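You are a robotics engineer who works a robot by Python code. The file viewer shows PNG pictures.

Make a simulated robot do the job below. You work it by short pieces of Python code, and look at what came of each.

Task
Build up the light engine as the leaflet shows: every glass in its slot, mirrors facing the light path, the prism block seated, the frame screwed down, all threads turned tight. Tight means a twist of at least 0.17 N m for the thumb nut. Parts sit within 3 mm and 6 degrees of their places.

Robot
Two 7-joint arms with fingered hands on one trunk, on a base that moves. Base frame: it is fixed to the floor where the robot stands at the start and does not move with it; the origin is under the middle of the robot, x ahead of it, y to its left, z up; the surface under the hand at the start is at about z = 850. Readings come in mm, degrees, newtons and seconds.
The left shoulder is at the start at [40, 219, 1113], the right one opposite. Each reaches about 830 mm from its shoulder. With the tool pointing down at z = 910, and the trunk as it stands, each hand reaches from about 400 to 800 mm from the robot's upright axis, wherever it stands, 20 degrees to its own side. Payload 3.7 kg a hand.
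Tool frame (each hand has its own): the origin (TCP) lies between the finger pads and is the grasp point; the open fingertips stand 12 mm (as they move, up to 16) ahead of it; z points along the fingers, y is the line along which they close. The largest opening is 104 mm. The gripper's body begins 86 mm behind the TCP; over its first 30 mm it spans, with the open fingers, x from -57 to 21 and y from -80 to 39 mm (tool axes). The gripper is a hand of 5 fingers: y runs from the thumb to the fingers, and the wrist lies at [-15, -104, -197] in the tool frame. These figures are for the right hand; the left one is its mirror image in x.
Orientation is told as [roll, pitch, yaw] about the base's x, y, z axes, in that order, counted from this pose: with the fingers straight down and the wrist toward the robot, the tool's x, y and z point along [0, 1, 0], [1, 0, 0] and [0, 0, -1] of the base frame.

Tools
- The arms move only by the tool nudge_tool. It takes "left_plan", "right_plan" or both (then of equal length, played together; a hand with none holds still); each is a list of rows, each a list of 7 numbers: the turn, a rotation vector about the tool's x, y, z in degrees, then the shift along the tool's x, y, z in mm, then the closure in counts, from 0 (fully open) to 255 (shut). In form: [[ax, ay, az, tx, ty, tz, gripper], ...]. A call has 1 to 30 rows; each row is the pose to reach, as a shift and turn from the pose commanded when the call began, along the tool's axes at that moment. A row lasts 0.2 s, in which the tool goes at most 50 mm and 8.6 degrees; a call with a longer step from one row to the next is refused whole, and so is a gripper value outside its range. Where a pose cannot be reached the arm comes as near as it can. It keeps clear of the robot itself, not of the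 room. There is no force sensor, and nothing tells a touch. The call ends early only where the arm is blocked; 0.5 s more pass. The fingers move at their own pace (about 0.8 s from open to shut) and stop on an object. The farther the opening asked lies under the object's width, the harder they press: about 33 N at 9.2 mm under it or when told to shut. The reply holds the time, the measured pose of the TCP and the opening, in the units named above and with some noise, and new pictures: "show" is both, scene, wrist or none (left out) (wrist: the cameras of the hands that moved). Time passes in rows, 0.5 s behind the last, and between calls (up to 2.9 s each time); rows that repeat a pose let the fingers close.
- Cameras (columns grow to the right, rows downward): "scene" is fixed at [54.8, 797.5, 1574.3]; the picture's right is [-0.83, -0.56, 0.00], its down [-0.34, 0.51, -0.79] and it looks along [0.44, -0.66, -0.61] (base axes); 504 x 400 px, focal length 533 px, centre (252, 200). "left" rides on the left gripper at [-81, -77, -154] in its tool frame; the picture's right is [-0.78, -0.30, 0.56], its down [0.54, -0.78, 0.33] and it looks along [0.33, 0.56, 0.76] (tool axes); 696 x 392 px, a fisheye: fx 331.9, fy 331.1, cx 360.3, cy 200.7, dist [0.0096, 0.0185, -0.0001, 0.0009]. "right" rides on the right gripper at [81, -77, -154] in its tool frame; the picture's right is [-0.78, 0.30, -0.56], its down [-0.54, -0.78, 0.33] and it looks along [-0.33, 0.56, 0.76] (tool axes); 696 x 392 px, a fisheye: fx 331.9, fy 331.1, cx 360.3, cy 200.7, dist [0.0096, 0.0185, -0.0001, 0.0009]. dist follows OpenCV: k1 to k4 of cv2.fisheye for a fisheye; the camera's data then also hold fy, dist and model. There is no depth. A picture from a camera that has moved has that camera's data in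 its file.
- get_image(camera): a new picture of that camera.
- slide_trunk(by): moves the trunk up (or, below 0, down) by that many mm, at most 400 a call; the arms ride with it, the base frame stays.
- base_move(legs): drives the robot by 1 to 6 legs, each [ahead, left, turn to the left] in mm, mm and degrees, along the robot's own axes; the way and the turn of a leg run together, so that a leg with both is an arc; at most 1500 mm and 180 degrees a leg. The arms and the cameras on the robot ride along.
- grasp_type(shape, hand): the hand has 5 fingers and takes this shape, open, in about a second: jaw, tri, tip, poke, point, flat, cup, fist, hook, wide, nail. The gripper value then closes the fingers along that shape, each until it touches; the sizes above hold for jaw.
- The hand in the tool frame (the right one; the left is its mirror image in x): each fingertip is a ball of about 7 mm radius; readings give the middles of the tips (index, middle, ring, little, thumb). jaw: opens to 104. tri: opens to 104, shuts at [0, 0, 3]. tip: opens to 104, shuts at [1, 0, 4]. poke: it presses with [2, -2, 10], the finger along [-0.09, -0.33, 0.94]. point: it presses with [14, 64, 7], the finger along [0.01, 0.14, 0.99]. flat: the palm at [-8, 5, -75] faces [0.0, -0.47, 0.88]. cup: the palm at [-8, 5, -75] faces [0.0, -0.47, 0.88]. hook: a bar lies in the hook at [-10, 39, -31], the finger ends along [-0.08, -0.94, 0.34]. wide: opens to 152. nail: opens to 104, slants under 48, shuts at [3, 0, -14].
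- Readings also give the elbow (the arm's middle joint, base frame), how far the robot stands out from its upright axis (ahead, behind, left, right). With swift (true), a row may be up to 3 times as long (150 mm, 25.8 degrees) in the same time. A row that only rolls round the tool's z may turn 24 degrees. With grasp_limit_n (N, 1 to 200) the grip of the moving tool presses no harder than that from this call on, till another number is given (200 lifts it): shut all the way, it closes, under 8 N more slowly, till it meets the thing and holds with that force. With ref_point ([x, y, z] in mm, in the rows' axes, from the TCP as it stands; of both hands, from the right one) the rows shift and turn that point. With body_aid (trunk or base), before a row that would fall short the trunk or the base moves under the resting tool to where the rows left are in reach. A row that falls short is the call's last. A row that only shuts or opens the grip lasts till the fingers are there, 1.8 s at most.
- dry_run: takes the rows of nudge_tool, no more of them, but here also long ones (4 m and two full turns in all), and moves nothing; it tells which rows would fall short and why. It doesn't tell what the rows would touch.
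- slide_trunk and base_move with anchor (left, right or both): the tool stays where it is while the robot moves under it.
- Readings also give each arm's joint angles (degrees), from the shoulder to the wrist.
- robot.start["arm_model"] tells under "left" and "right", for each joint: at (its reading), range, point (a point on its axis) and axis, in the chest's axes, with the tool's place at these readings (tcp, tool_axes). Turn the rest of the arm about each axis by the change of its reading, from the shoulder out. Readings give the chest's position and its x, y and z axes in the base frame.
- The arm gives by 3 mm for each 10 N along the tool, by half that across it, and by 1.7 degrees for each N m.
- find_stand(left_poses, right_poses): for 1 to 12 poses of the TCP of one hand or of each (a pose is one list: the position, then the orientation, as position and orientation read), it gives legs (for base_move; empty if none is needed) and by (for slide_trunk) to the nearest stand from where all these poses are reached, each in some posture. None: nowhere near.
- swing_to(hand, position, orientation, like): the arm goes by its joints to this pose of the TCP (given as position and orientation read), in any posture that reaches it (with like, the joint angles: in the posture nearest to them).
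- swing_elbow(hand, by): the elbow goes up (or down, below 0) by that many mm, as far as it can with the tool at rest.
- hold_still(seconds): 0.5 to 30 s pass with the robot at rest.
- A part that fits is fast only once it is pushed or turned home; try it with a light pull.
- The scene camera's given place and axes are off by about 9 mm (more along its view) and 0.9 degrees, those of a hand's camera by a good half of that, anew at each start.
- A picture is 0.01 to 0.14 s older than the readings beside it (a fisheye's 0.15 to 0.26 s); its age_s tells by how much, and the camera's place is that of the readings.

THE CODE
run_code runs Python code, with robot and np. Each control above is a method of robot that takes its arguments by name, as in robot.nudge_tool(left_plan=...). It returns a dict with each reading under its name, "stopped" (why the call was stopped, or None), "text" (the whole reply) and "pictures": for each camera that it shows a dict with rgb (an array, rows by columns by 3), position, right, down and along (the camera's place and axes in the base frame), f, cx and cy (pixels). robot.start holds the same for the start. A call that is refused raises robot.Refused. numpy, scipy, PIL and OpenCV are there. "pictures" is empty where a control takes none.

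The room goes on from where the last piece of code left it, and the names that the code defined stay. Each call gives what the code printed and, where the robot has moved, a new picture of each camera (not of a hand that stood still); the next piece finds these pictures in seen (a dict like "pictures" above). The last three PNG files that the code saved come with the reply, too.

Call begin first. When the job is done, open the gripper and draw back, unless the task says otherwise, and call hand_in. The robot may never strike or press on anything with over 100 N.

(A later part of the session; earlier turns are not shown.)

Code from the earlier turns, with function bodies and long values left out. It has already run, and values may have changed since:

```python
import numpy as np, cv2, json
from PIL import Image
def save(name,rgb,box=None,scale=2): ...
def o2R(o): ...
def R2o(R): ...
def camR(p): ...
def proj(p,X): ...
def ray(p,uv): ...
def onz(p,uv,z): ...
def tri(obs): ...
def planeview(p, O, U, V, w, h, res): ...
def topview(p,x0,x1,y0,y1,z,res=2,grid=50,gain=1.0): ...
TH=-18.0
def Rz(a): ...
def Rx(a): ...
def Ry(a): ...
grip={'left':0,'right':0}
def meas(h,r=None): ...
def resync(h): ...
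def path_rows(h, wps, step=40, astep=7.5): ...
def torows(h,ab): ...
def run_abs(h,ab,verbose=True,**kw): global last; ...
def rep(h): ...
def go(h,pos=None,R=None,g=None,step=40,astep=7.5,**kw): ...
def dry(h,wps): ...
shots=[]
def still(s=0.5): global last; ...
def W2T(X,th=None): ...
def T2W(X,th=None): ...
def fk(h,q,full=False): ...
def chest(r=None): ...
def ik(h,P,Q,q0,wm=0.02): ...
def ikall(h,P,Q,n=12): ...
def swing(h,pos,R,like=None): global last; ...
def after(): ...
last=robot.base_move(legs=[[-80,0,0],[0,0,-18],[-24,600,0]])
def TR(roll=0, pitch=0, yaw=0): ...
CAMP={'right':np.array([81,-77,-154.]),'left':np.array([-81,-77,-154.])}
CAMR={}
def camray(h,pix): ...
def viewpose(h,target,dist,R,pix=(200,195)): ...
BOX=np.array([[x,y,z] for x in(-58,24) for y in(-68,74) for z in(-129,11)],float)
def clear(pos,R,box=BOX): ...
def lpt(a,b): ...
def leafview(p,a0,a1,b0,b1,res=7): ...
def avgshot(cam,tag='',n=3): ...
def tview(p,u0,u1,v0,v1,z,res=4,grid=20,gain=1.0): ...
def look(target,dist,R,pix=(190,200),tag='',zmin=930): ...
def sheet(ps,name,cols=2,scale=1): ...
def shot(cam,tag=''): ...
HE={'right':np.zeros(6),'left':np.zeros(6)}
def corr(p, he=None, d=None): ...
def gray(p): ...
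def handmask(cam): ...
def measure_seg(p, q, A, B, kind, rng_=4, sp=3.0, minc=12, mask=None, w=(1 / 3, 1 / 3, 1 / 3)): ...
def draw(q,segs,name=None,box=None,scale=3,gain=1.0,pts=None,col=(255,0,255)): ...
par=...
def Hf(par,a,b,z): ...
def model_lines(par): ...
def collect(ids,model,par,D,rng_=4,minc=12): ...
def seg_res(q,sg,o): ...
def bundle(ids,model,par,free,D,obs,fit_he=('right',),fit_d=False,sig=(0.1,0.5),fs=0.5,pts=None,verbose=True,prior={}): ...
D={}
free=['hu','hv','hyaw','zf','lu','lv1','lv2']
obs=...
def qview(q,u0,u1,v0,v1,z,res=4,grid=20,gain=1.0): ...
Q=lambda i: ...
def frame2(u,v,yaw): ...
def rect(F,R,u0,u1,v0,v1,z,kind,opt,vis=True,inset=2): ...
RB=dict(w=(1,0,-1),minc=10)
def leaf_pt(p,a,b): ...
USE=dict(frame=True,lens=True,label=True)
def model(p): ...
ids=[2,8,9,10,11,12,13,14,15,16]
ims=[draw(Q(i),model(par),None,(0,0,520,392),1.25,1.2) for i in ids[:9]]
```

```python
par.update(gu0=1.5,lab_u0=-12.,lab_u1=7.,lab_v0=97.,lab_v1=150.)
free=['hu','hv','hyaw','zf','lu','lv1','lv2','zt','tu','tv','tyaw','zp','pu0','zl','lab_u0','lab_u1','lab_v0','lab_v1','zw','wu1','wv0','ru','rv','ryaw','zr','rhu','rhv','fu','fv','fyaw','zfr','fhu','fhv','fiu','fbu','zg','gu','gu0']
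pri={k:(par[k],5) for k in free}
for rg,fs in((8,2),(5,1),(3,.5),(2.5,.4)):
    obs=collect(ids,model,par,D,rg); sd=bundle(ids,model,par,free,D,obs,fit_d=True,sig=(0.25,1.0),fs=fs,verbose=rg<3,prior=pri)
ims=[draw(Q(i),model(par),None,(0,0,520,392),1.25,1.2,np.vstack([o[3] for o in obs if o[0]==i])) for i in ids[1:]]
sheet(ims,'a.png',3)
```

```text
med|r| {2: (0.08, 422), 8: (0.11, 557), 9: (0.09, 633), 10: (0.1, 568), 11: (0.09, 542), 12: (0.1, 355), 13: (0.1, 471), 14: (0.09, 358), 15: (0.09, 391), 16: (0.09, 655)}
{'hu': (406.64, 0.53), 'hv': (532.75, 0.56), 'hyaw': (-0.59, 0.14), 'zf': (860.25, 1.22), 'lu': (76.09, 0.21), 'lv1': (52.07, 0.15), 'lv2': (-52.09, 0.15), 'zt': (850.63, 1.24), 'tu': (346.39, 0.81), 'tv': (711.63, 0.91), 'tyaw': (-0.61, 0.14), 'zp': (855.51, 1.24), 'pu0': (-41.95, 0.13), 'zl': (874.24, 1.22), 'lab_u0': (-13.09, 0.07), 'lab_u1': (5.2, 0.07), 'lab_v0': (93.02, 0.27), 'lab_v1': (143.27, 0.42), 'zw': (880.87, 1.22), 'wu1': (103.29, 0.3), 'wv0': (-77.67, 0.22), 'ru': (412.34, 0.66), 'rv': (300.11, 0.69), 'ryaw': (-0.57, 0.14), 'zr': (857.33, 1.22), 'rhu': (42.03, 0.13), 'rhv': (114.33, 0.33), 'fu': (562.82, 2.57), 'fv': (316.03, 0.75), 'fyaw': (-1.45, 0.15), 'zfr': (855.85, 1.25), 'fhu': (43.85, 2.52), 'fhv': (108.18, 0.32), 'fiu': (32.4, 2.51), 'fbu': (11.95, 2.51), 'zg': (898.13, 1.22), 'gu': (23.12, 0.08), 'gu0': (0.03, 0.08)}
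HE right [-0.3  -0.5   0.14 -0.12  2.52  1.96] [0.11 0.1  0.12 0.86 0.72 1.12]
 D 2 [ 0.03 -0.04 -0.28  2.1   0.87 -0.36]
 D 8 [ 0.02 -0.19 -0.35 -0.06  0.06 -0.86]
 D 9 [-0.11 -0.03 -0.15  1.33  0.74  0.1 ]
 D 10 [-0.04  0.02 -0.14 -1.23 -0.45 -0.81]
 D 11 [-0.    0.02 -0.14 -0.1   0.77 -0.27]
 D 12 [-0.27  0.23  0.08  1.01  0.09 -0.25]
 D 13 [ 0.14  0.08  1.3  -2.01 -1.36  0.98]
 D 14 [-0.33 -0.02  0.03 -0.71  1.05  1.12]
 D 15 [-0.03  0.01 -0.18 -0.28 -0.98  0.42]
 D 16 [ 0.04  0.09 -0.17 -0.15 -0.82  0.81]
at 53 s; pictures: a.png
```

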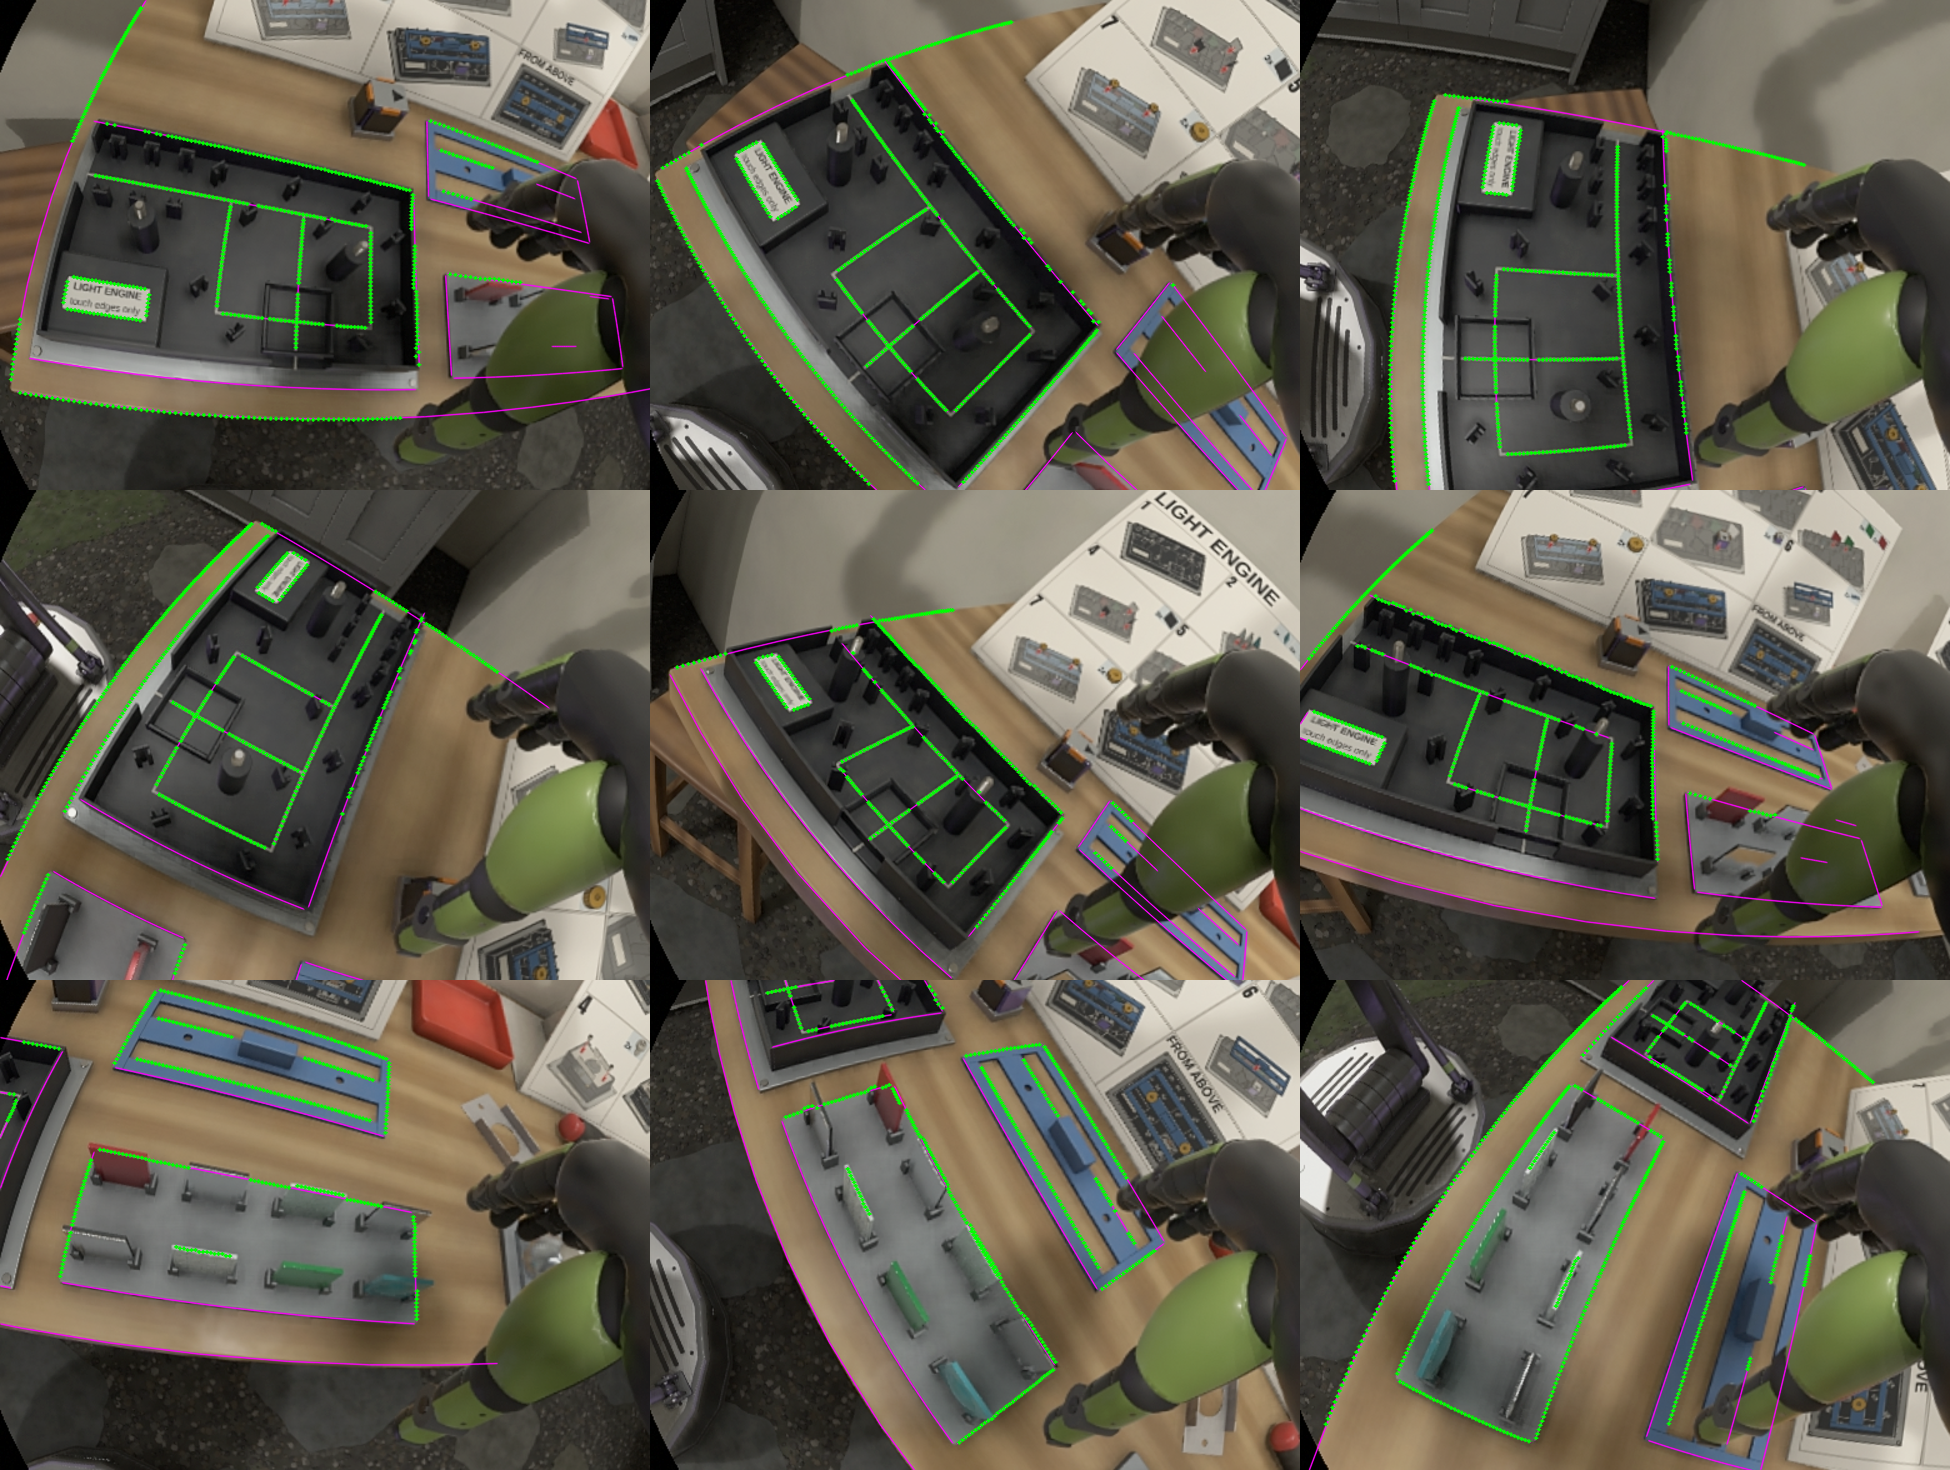

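```python
dth=par['hyaw']; Rd=Rz(-dth)
for a_,b_,c_ in(('hu','hv','hyaw'),('tu','tv','tyaw'),('ru','rv','ryaw'),('fu','fv','fyaw')):
    x=Rd@[par[a_],par[b_],0]; par[a_],par[b_]=x[:2]; par[c_]-=dth
TH=TH+dth; print(TH)
par.update(lu=76.,lv1=52.,lv2=-52.,gu0=0.)
free=[k for k in free if k not in('lu','lv1','lv2','gu0')]
pri={k:(par[k],5) for k in free}
for rg,fs in((3,.5),(2.5,.4)):
    obs=collect(ids,model,par,D,rg); sd=bundle(ids,model,par,free,D,obs,fit_d=True,sig=(0.25,1.0),fs=fs,verbose=rg<3,prior=pri)
# sweep the height to find the post tops
def hview(q,a0,a1,b0,b1,z,res=8,grid=10,gain=1.0):
    F,R=frame2(par['hu'],par['hv'],par['hyaw'])
    im=planeview(q,F(a1,b1,z),R@[0,-1,0],R@[-1,0,0],b1-b0,a1-a0,res)
    if gain!=1: im=(255*(im/255.)**(1/gain)).astype(np.uint8)
    return gridify(im,a0,a1,b0,b1,res,grid)
def gridify(im,u0,u1,v0,v1,res,grid):
    im=np.ascontiguousarray(im)
    if grid:
        for x in np.arange(np.ceil(u0/grid)*grid,u1,grid):
            r=int(round((u1-x)*res)); cv2.line(im,(0,r),(8,r),(255,255,0),1); cv2.putText(im,str(int(x)),(10,r+4),0,0.4,(255,255,0),1)
            for y in np.arange(np.ceil(v0/grid)*grid,v1,grid):
                cv2.drawMarker(im,(int(round((v1-y)*res)),r),(0,255,255),0,3,1)
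        for y in np.arange(np.ceil(v0/grid)*grid,v1,grid):
            c=int(round((v1-y)*res)); cv2.line(im,(c,0),(c,8),(255,255,0),1); cv2.putText(im,str(int(y)),(c-10,20),0,0.4,(255,255,0),1)
    return im
def stack(idl,a0,a1,b0,b1,z,res=8):
    return np.array([hview(Q(i),a0,a1,b0,b1,z,res,0).astype(np.float32) for i in idl])
ims=[]
for dz in(14,16,18,20):
    S=stack([8,9,10,11,12,13],45,105,-75,160,par['zf']+dz,7).mean(0)
    ims.append(gridify(np.clip((S-10)*3.2,0,255).astype(np.uint8),45,105,-75,160,7,10))
sheet(ims,'a.png',1)
```

```text
-18.587111505118806
med|r| {2: (0.08, 422), 8: (0.11, 556), 9: (0.09, 633), 10: (0.1, 565), 11: (0.09, 542), 12: (0.09, 354), 13: (0.1, 472), 14: (0.09, 358), 15: (0.09, 391), 16: (0.09, 656)}
{'hu': (401.37, 0.52), 'hv': (536.75, 0.54), 'hyaw': (-0.05, 0.14), 'zf': (858.95, 1.21), 'zt': (849.36, 1.23), 'tu': (339.54, 0.77), 'tv': (714.8, 0.63), 'tyaw': (-0.07, 0.14), 'zp': (854.23, 1.23), 'pu0': (-41.88, 0.06), 'zl': (872.94, 1.21), 'lab_u0': (-13.06, 0.06), 'lab_u1': (5.2, 0.06), 'lab_v0': (92.89, 0.1), 'lab_v1': (143.04, 0.15), 'zw': (879.5, 1.22), 'wu1': (103.17, 0.09), 'wv0': (-77.56, 0.07), 'ru': (409.25, 0.66), 'rv': (304.48, 0.55), 'ryaw': (-0.03, 0.14), 'zr': (856.05, 1.22), 'rhu': (41.97, 0.07), 'rhv': (114.16, 0.15), 'fu': (559.42, 2.55), 'fv': (321.8, 0.65), 'fyaw': (-0.92, 0.15), 'zfr': (854.52, 1.24), 'fhu': (43.76, 2.51), 'fhv': (108.04, 0.16), 'fiu': (32.39, 2.5), 'fbu': (11.89, 2.51), 'zg': (896.9, 1.22), 'gu': (23.06, 0.05)}
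HE right [-0.33 -0.48  0.17 -1.03  3.06  3.22] [0.11 0.1  0.12 0.81 0.72 0.97]
 D 2 [ 0.02 -0.01 -0.28  1.75  0.96 -0.55]
 D 8 [ 0.03 -0.21 -0.36  0.2  -0.14 -0.92]
 D 9 [-0.1  -0.04 -0.15  1.53  0.64  0.08]
 D 10 [-0.03  0.01 -0.14 -1.08 -0.62 -0.82]
 D 11 [-0.01  0.01 -0.14 -0.05  0.73 -0.24]
 D 12 [-0.28  0.23  0.07  0.74 -0.11 -0.37]
 D 13 [ 0.13  0.09  1.29 -2.1  -1.26  0.89]
 D 14 [-0.31 -0.02  0.04 -0.55  1.14  1.14]
 D 15 [-0.01  0.02 -0.18 -0.2  -0.75  0.4 ]
 D 16 [ 0.05  0.08 -0.17 -0.27 -0.58  0.8 ]
at 53 s; pictures: a.png
```

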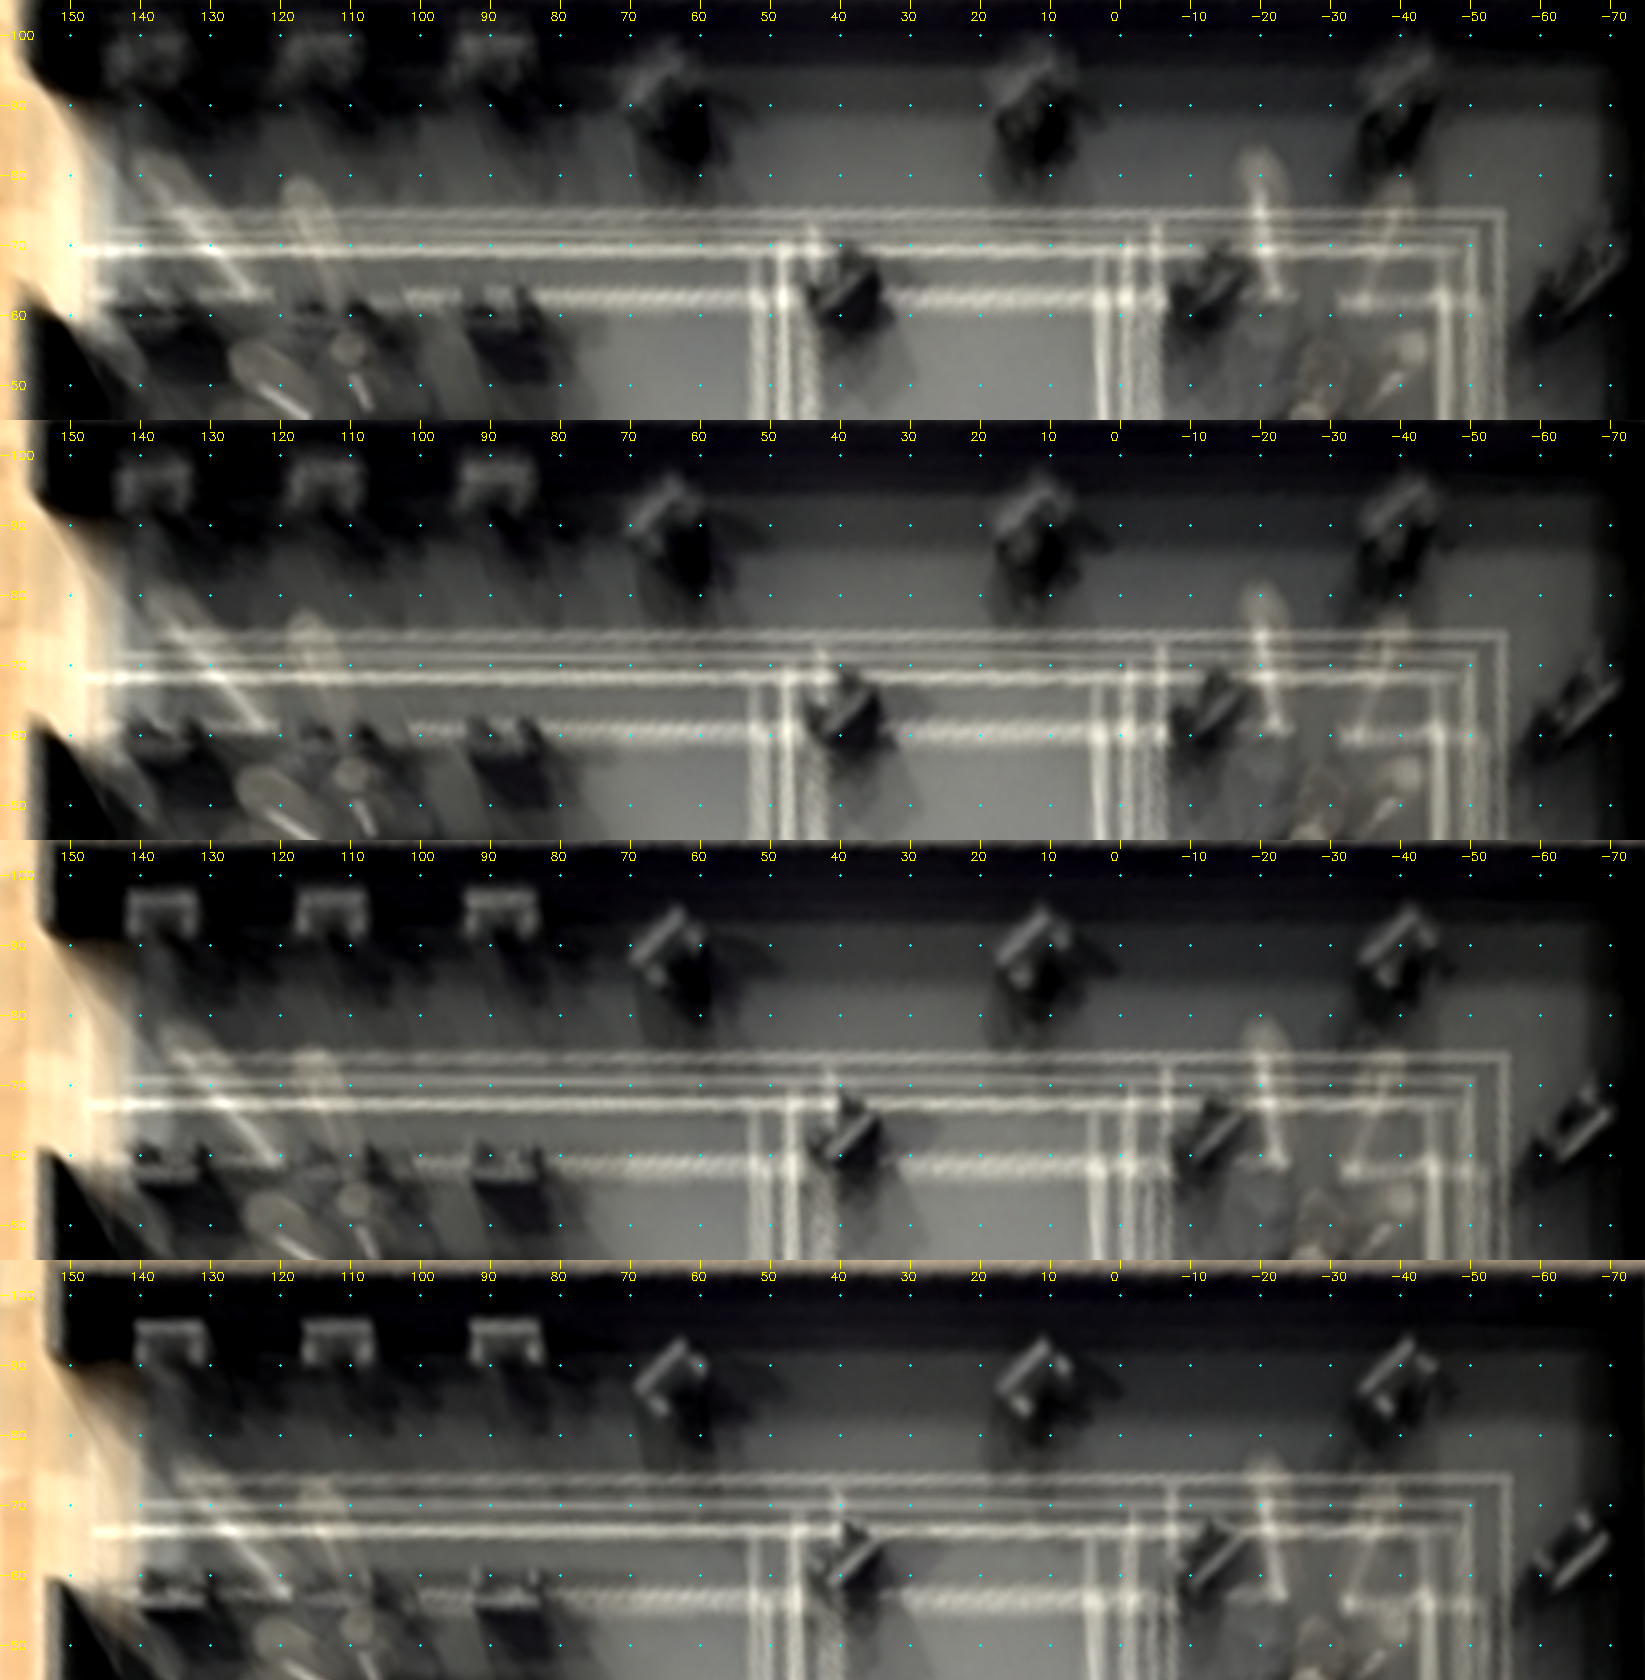

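```python
SL={'s1':(76,136,0),'s2':(76,112,0),'s3':(76,88,0),'red':(76,52,45),'green':(76,0,45),'mA':(76,-52,45),'mB':(0,52,45),'mC':(0,-52,-45)}  # a,b,direction of the glass plane (deg from +u toward +v)
res=7
S=np.median(stack([8,9,10,11,12,13],-32,105,-80,160,par['zf']+19.5,res),0)
im=gridify(np.clip((S-10)*3.0,0,255).astype(np.uint8),-32,105,-80,160,res,10)
for k,(a_,b_,an) in SL.items():
    c=np.array([[17.5,1.5],[17.5,-1.5],[-17.5,-1.5],[-17.5,1.5]])@Rz(an)[:2,:2].T+[a_,b_]
    cv2.polylines(im,[np.round(np.c_[(160-c[:,1])*res,(105-c[:,0])*res]*16).astype(np.int32)],True,(255,0,255),1,cv2.LINE_AA,4)
Image.fromarray(im).save('a.png')
def rview(q,a0,a1,b0,b1,z,res=8,grid=10):
    F,R=frame2(par['ru'],par['rv'],par['ryaw'])
    return gridify(planeview(q,F(a1,b1,z),R@[0,-1,0],R@[-1,0,0],b1-b0,a1-a0,res),a0,a1,b0,b1,res,grid)
sheet([rview(Q(i),-35,35,-120,120,par['zg'],7) for i in(14,15,16)],'b.png',1)
```

```text
at 53 s; pictures: a.png, b.png
```

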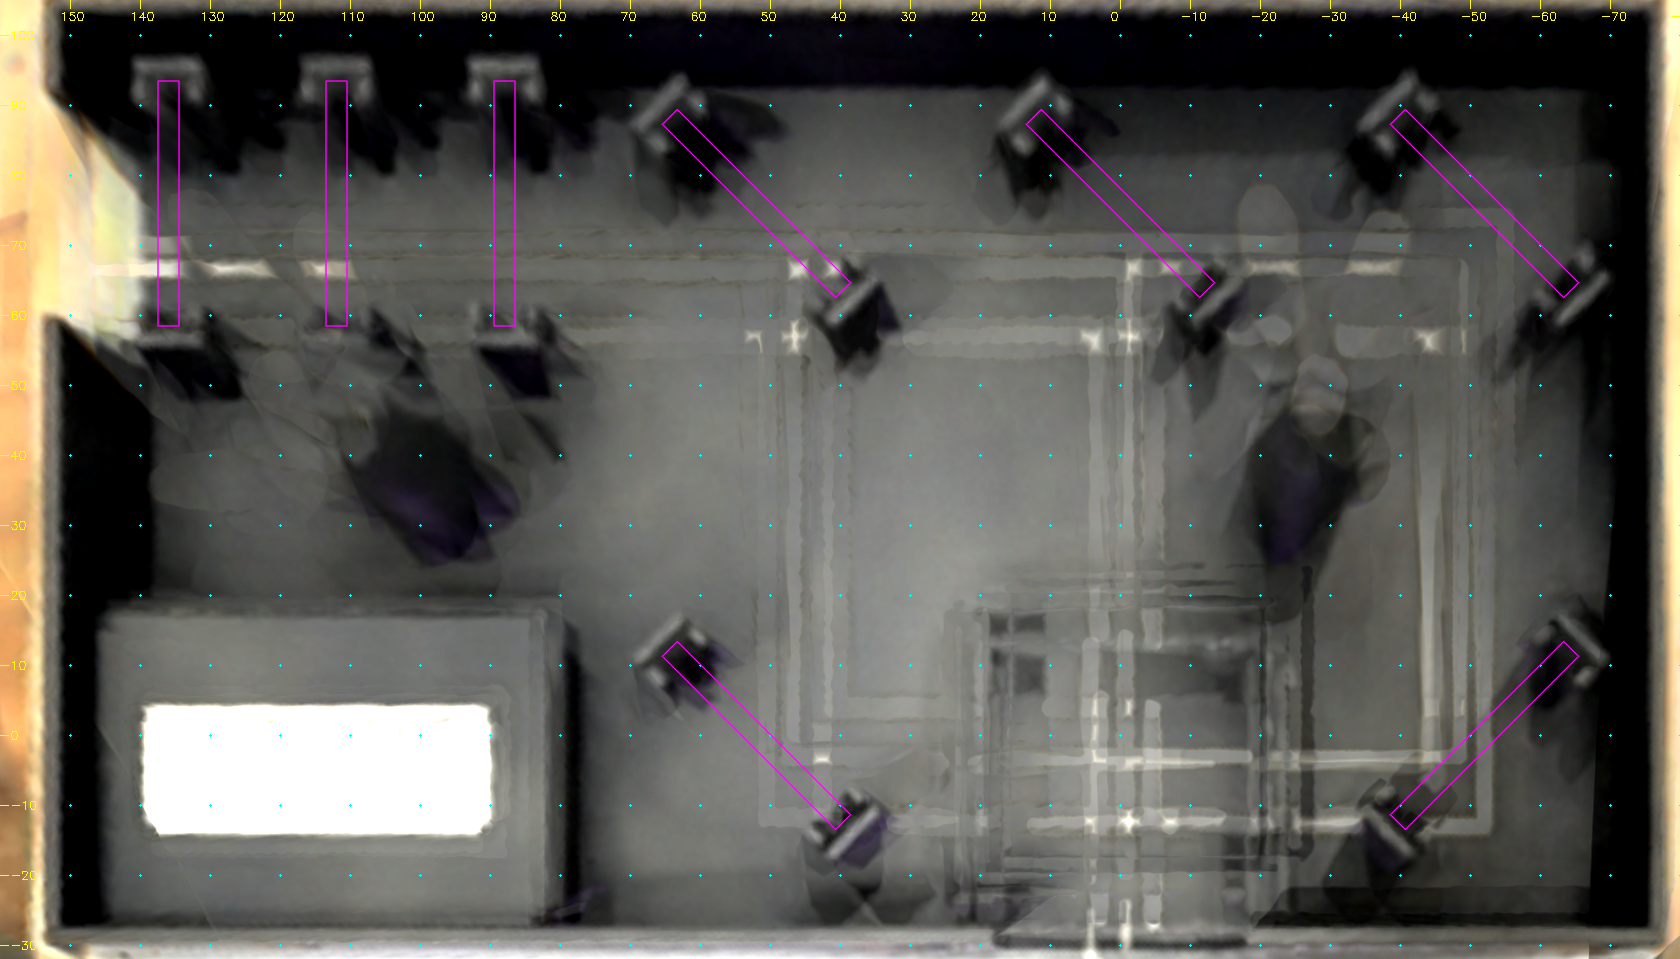

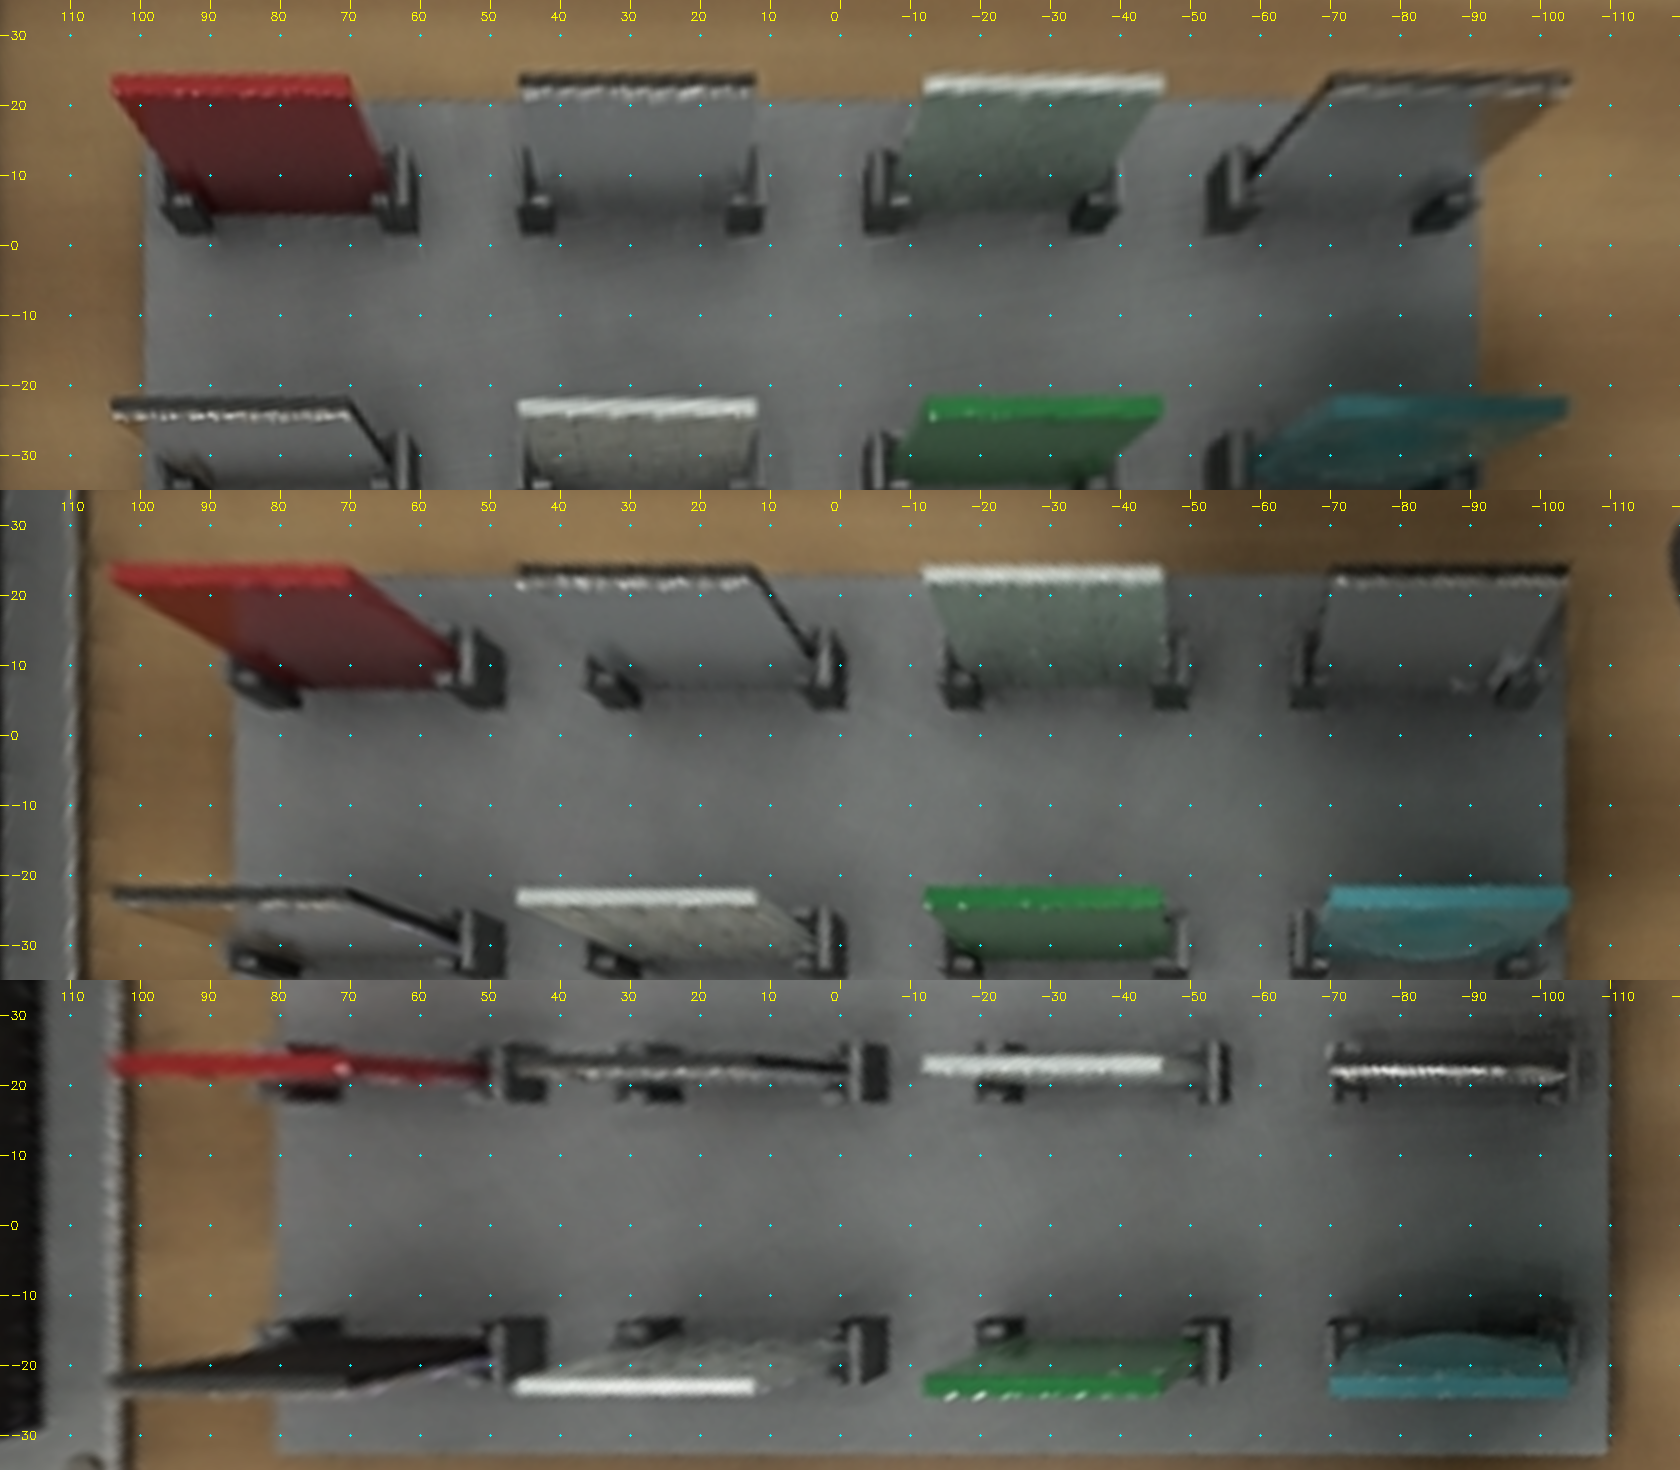

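```python
def shape(h,s):
    global last
    last=robot.grasp_type(shape=s,hand=h); grip[h]=0; print(last[h+'_shape'],last[h+'_opening'],last[h+'_fingertips'])
go('right',T2W([420,420,1000]),TR(0,0,45))
shape('right','tip')
TIPS={}
for g in(0,60,100,130,150,170,200,255):
    go('right',g=g,verbose=False); still(0.5); p=shot('right','tip%d'%g); TIPS[g]=p
    print(g,last['right_opening'],last['right_fingertips'])
sheet([draw(corr(TIPS[g]),[],None,(250,100,600,392),2) for g in(0,100,150,170,200,255)],'a.png',3)
```

```text
right t 54.2 pos [ 532.3  265.8 1000.8] ori [0.1, -0.1, 26.2] open 103.9 err [0.3 1.6 0.8] [ 0.1 -0.  -0.2]
tip 98.1 [[-0.3, 58.1, 2.3], [-8.9, -4.7, -46.0], [-24.1, -7.6, -53.0], [-35.7, -8.8, -55.9], [0.2, -58.9, 1.9]]
0 98.1 [[-0.3, 58.1, 2.3], [-8.8, -4.5, -47.0], [-24.3, -6.8, -55.1], [-36.0, -7.6, -60.6], [-0.1, -59.9, 2.5]]
60 78.8 [[-0.8, 46.1, 4.3], [-9.3, -4.2, -47.3], [-24.8, -7.0, -54.7], [-36.2, -6.8, -61.7], [0.1, -48.0, 2.6]]
100 62.8 [[-0.7, 38.8, 3.8], [-9.3, -4.3, -47.1], [-24.8, -7.0, -54.7], [-36.2, -6.8, -61.7], [-0.5, -38.7, 3.0]]
130 50.1 [[-1.0, 33.6, 3.9], [-9.3, -4.3, -47.1], [-24.3, -7.2, -55.7], [-36.2, -6.8, -61.7], [-0.4, -34.3, 3.3]]
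150 42.3 [[-0.3, 28.8, 4.4], [-9.3, -4.3, -47.1], [-24.9, -8.0, -55.5], [-36.6, -6.7, -60.9], [0.4, -29.9, 2.9]]
170 32.9 [[-0.3, 23.9, 4.0], [-9.3, -4.3, -47.1], [-24.9, -8.0, -55.5], [-36.5, -8.4, -61.9], [-0.7, -25.1, 3.0]]
200 22.7 [[-0.4, 17.3, 3.4], [-9.3, -4.3, -47.1], [-24.8, -6.4, -56.0], [-36.3, -8.3, -61.6], [-0.6, -19.5, 2.4]]
255 0.1 [[5.3, -16.7, -6.6], [-8.9, -2.0, -54.4], [-25.3, -7.5, -60.5], [-36.3, -7.9, -66.1], [-6.1, 10.3, -4.7]]
at 69 s; pictures: scene, right
```

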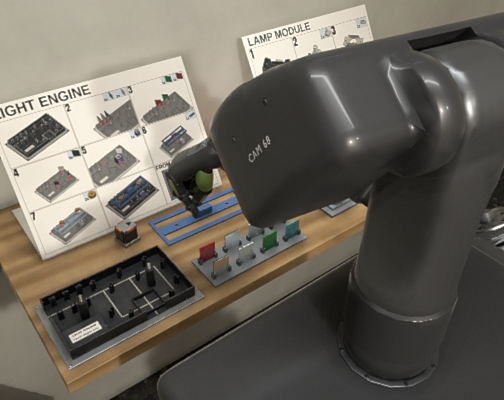

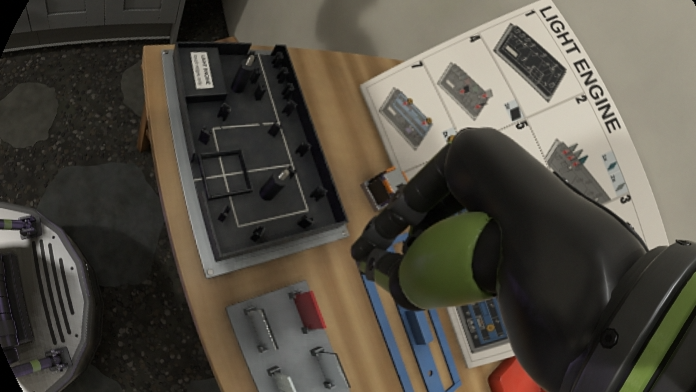

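```python
go('right',g=100,verbose=False); still(0.5); print(last['right_opening'],last['right_fingertips'])
go('right',g=150,verbose=False); still(0.5); print(last['right_opening'],last['right_fingertips'])
def tipc(p,k):
    q=corr(p); R=Rz(TH).T@camR(p)@CAMR[p['cam']].T; t=W2T(p['position'])-R@CAMP[p['cam']]
    return t+R@np.array(p['tips'][k]),R
def ball(im,q,c,r,box,scale,col=(0,255,255)):
    d=c-q['position']; L=np.linalg.norm(d); d/=L; e1=np.cross(d,[0,0,1]); e1/=np.linalg.norm(e1); e2=np.cross(d,e1)
    an=np.linspace(0,2*np.pi,40); X=c+r*(np.cos(an)[:,None]*e1+np.sin(an)[:,None]*e2)
    uv=(proj(q,X)-np.array(box[:2])+.5)*scale-.5
    cv2.polylines(im,[np.round(uv*16).astype(np.int32)],True,col,1,cv2.LINE_AA,4)
ims=[]; box=(300,130,480,380)
for g in(0,100,150,170):
    p=TIPS[g]; q=corr(p); im=draw(q,[],None,box,2.7,1.5)
    for k in(0,4): ball(im,q,tipc(p,k)[0],7,box,2.7)
    ims.append(im)
sheet(ims,'a.png',4)
```

```text
63.2 [[0.3, 39.6, 3.7], [-10.1, -4.0, -46.8], [-25.1, -6.5, -54.4], [-37.2, -7.7, -62.3], [-0.2, -40.5, 3.1]]
43.5 [[-0.4, 27.6, 4.7], [-9.7, -4.4, -47.3], [-25.1, -6.5, -54.4], [-35.8, -8.1, -63.0], [-0.3, -29.3, 2.7]]
at 72 s; pictures: scene, right, a.png
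```

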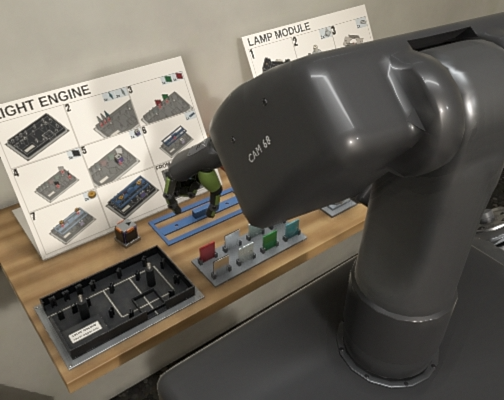

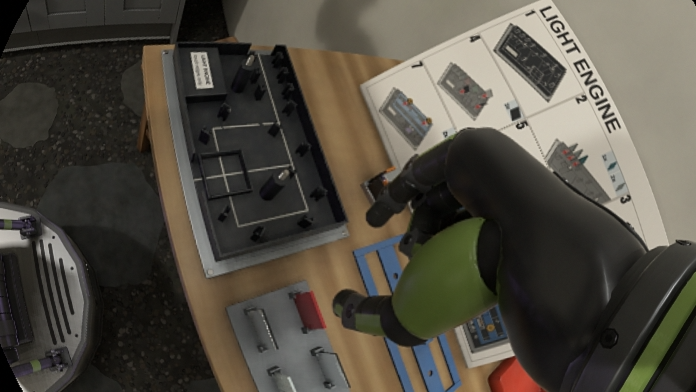

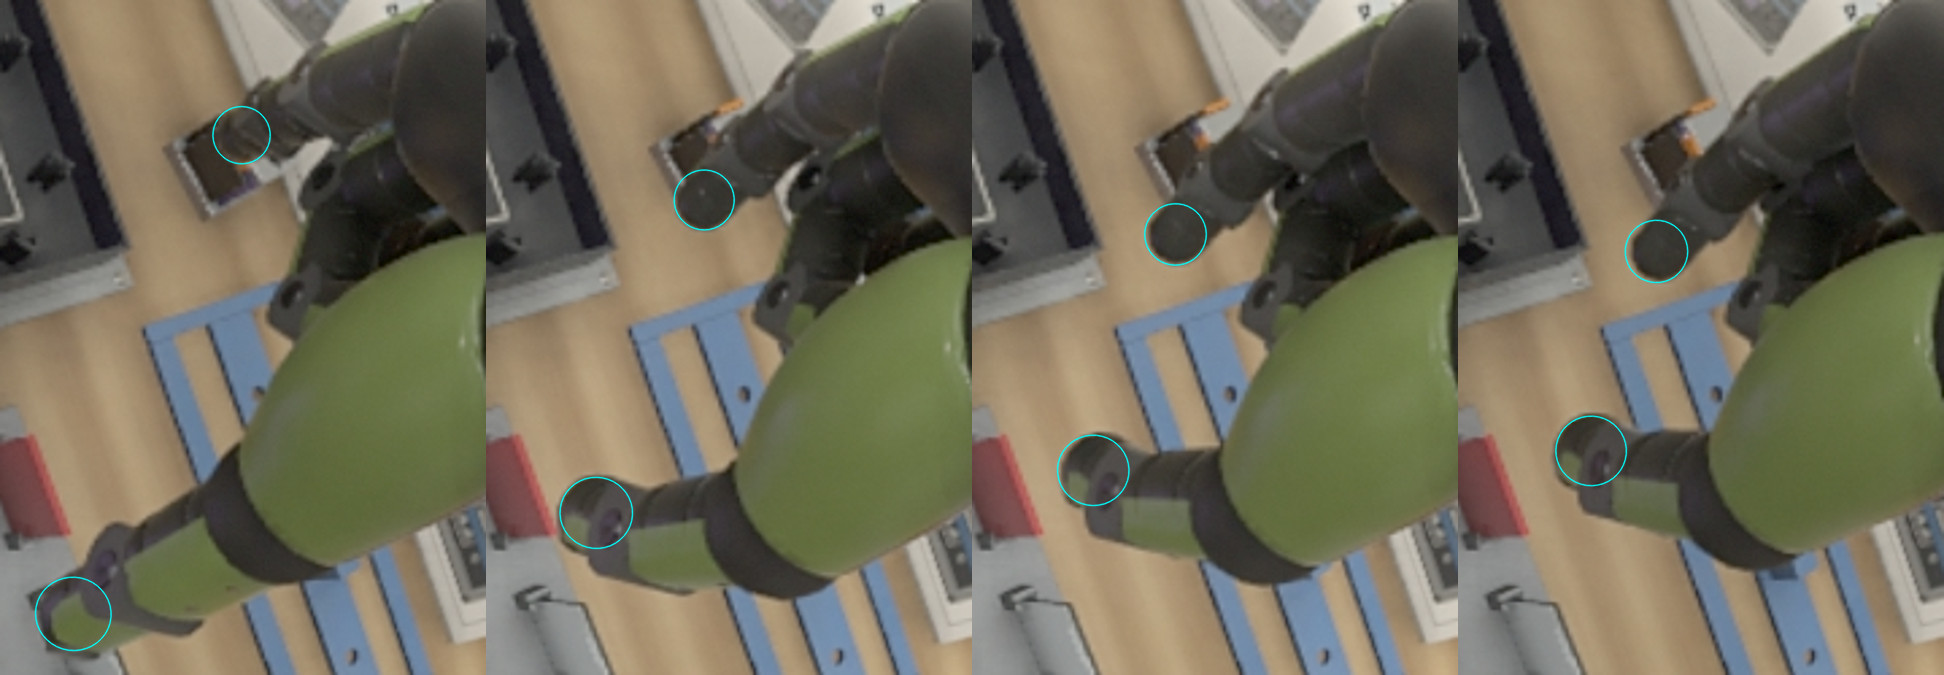

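```python
def ikT(h,posT,RW,n=8):
    c,C=chest(); return ikall(h,C.T@(T2W(posT)-c),C.T@RW,n)
def TR(roll=0,pitch=0,yaw=0): return Rz(TH)@o2R([roll,pitch,yaw])
print(W2T(chest()[0]), last['left_joint angles'])
tgt=np.array([430,520,980.])
for o in([0,-60,-70],[0,-45,-60],[-45,-30,-30],[-60,-20,-20],[-55,0,0]):
    R=TR(*o); pos=viewpose('left',T2W(tgt),300,R,(530,200))
    sol=ikT('left',W2T(pos),R,6)
    print(o,'tcp',W2T(pos).round(),'cam',W2T(pos+R@CAMP['left']).round(),'dir',W2T(R@camray('left',(530,200))).round(2),clear(pos,R,BOX*[-1,1,1]),[(np.round(q).astype(int).tolist(),round(m)) for q,m in sol[:2]])
```

```text
[-106.86377905  563.42580055 1203.5       ] [61.1, 123.4, -26.0, 126.6, 95.0, -90.9, 57.7]
[0, -60, -70] tcp [ 489.  672. 1022.] cam [ 354.  805. 1032.] dir [ 0.25 -0.95 -0.17] (np.float64(131.0), np.float64(957.0)) [([56, 38, -61, 64, -13, 52, 77], 61), ([83, 39, -114, 64, -141, -57, -130], 23)]
[0, -45, -60] tcp [ 469.  667. 1052.] cam [ 317.  767. 1106.] dir [ 0.38 -0.82 -0.42] (np.float64(179.0), np.float64(996.0)) [([74, 51, -83, 90, -18, 23, 96], 54), ([53, 45, -50, 90, -58, 33, 123], 49)]
[-45, -30, -30] tcp [488. 678. 980.] cam [ 384.  797. 1085.] dir [ 0.15 -0.92 -0.35] (np.float64(97.0), np.float64(903.0)) [([90, 37, -127, 65, -143, -45, -87], 20), ([87, -17, 120, 65, 148, 103, 95], 6)]
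[-60, -20, -20] tcp [473. 678. 944.] cam [ 390.  807. 1056.] dir [ 0.13 -0.96 -0.25] (np.float64(87.0), np.float64(868.0)) [([67, 41, -92, 63, 3, 42, 122], 50), ([40, 28, -31, 63, 117, -56, -26], 47)]
[-55, 0, 0] tcp [405. 685. 965.] cam [ 328.  765. 1120.] dir [ 0.34 -0.82 -0.47] (np.float64(160.0), np.float64(911.0)) [([48, 57, -62, 105, 77, -26, 56], 39), ([61, 59, -78, 105, -101, 18, -120], 39)]
at 72 s; pictures: none, as the robot has not moved
```

```python
go('right',T2W([430,500,985]),TR(0,0,0))
R=TR(0,-60,-70); swing('left',T2W([470,700,1030]),R,like=[56,38,-61,64,-13,52,77])
pl=avgshot('left','side'); pr=avgshot('right','side')
save('a.png',pl['rgb'],(380,30,696,392),4)
```

```text
right t 73.9 pos [568.4 337.6 986.4] ori [-0.1, 0.1, -19.0] open 43.5 err [1.5 0.7 1.4] [-0.1  0.1 -0.4]
left t 78.5 pos [ 668.9  513.5 1029.9] ori [-0.1, -60.3, -88.3] open 103.7 err [ 0.3 -0.2 -0.1] [-0.3  0.   0.2]
[57.2, 45.9, -65.9, 71.3, -4.9, 50.7, 73.8]
at 78 s; pictures: scene, right, left, a.png
```

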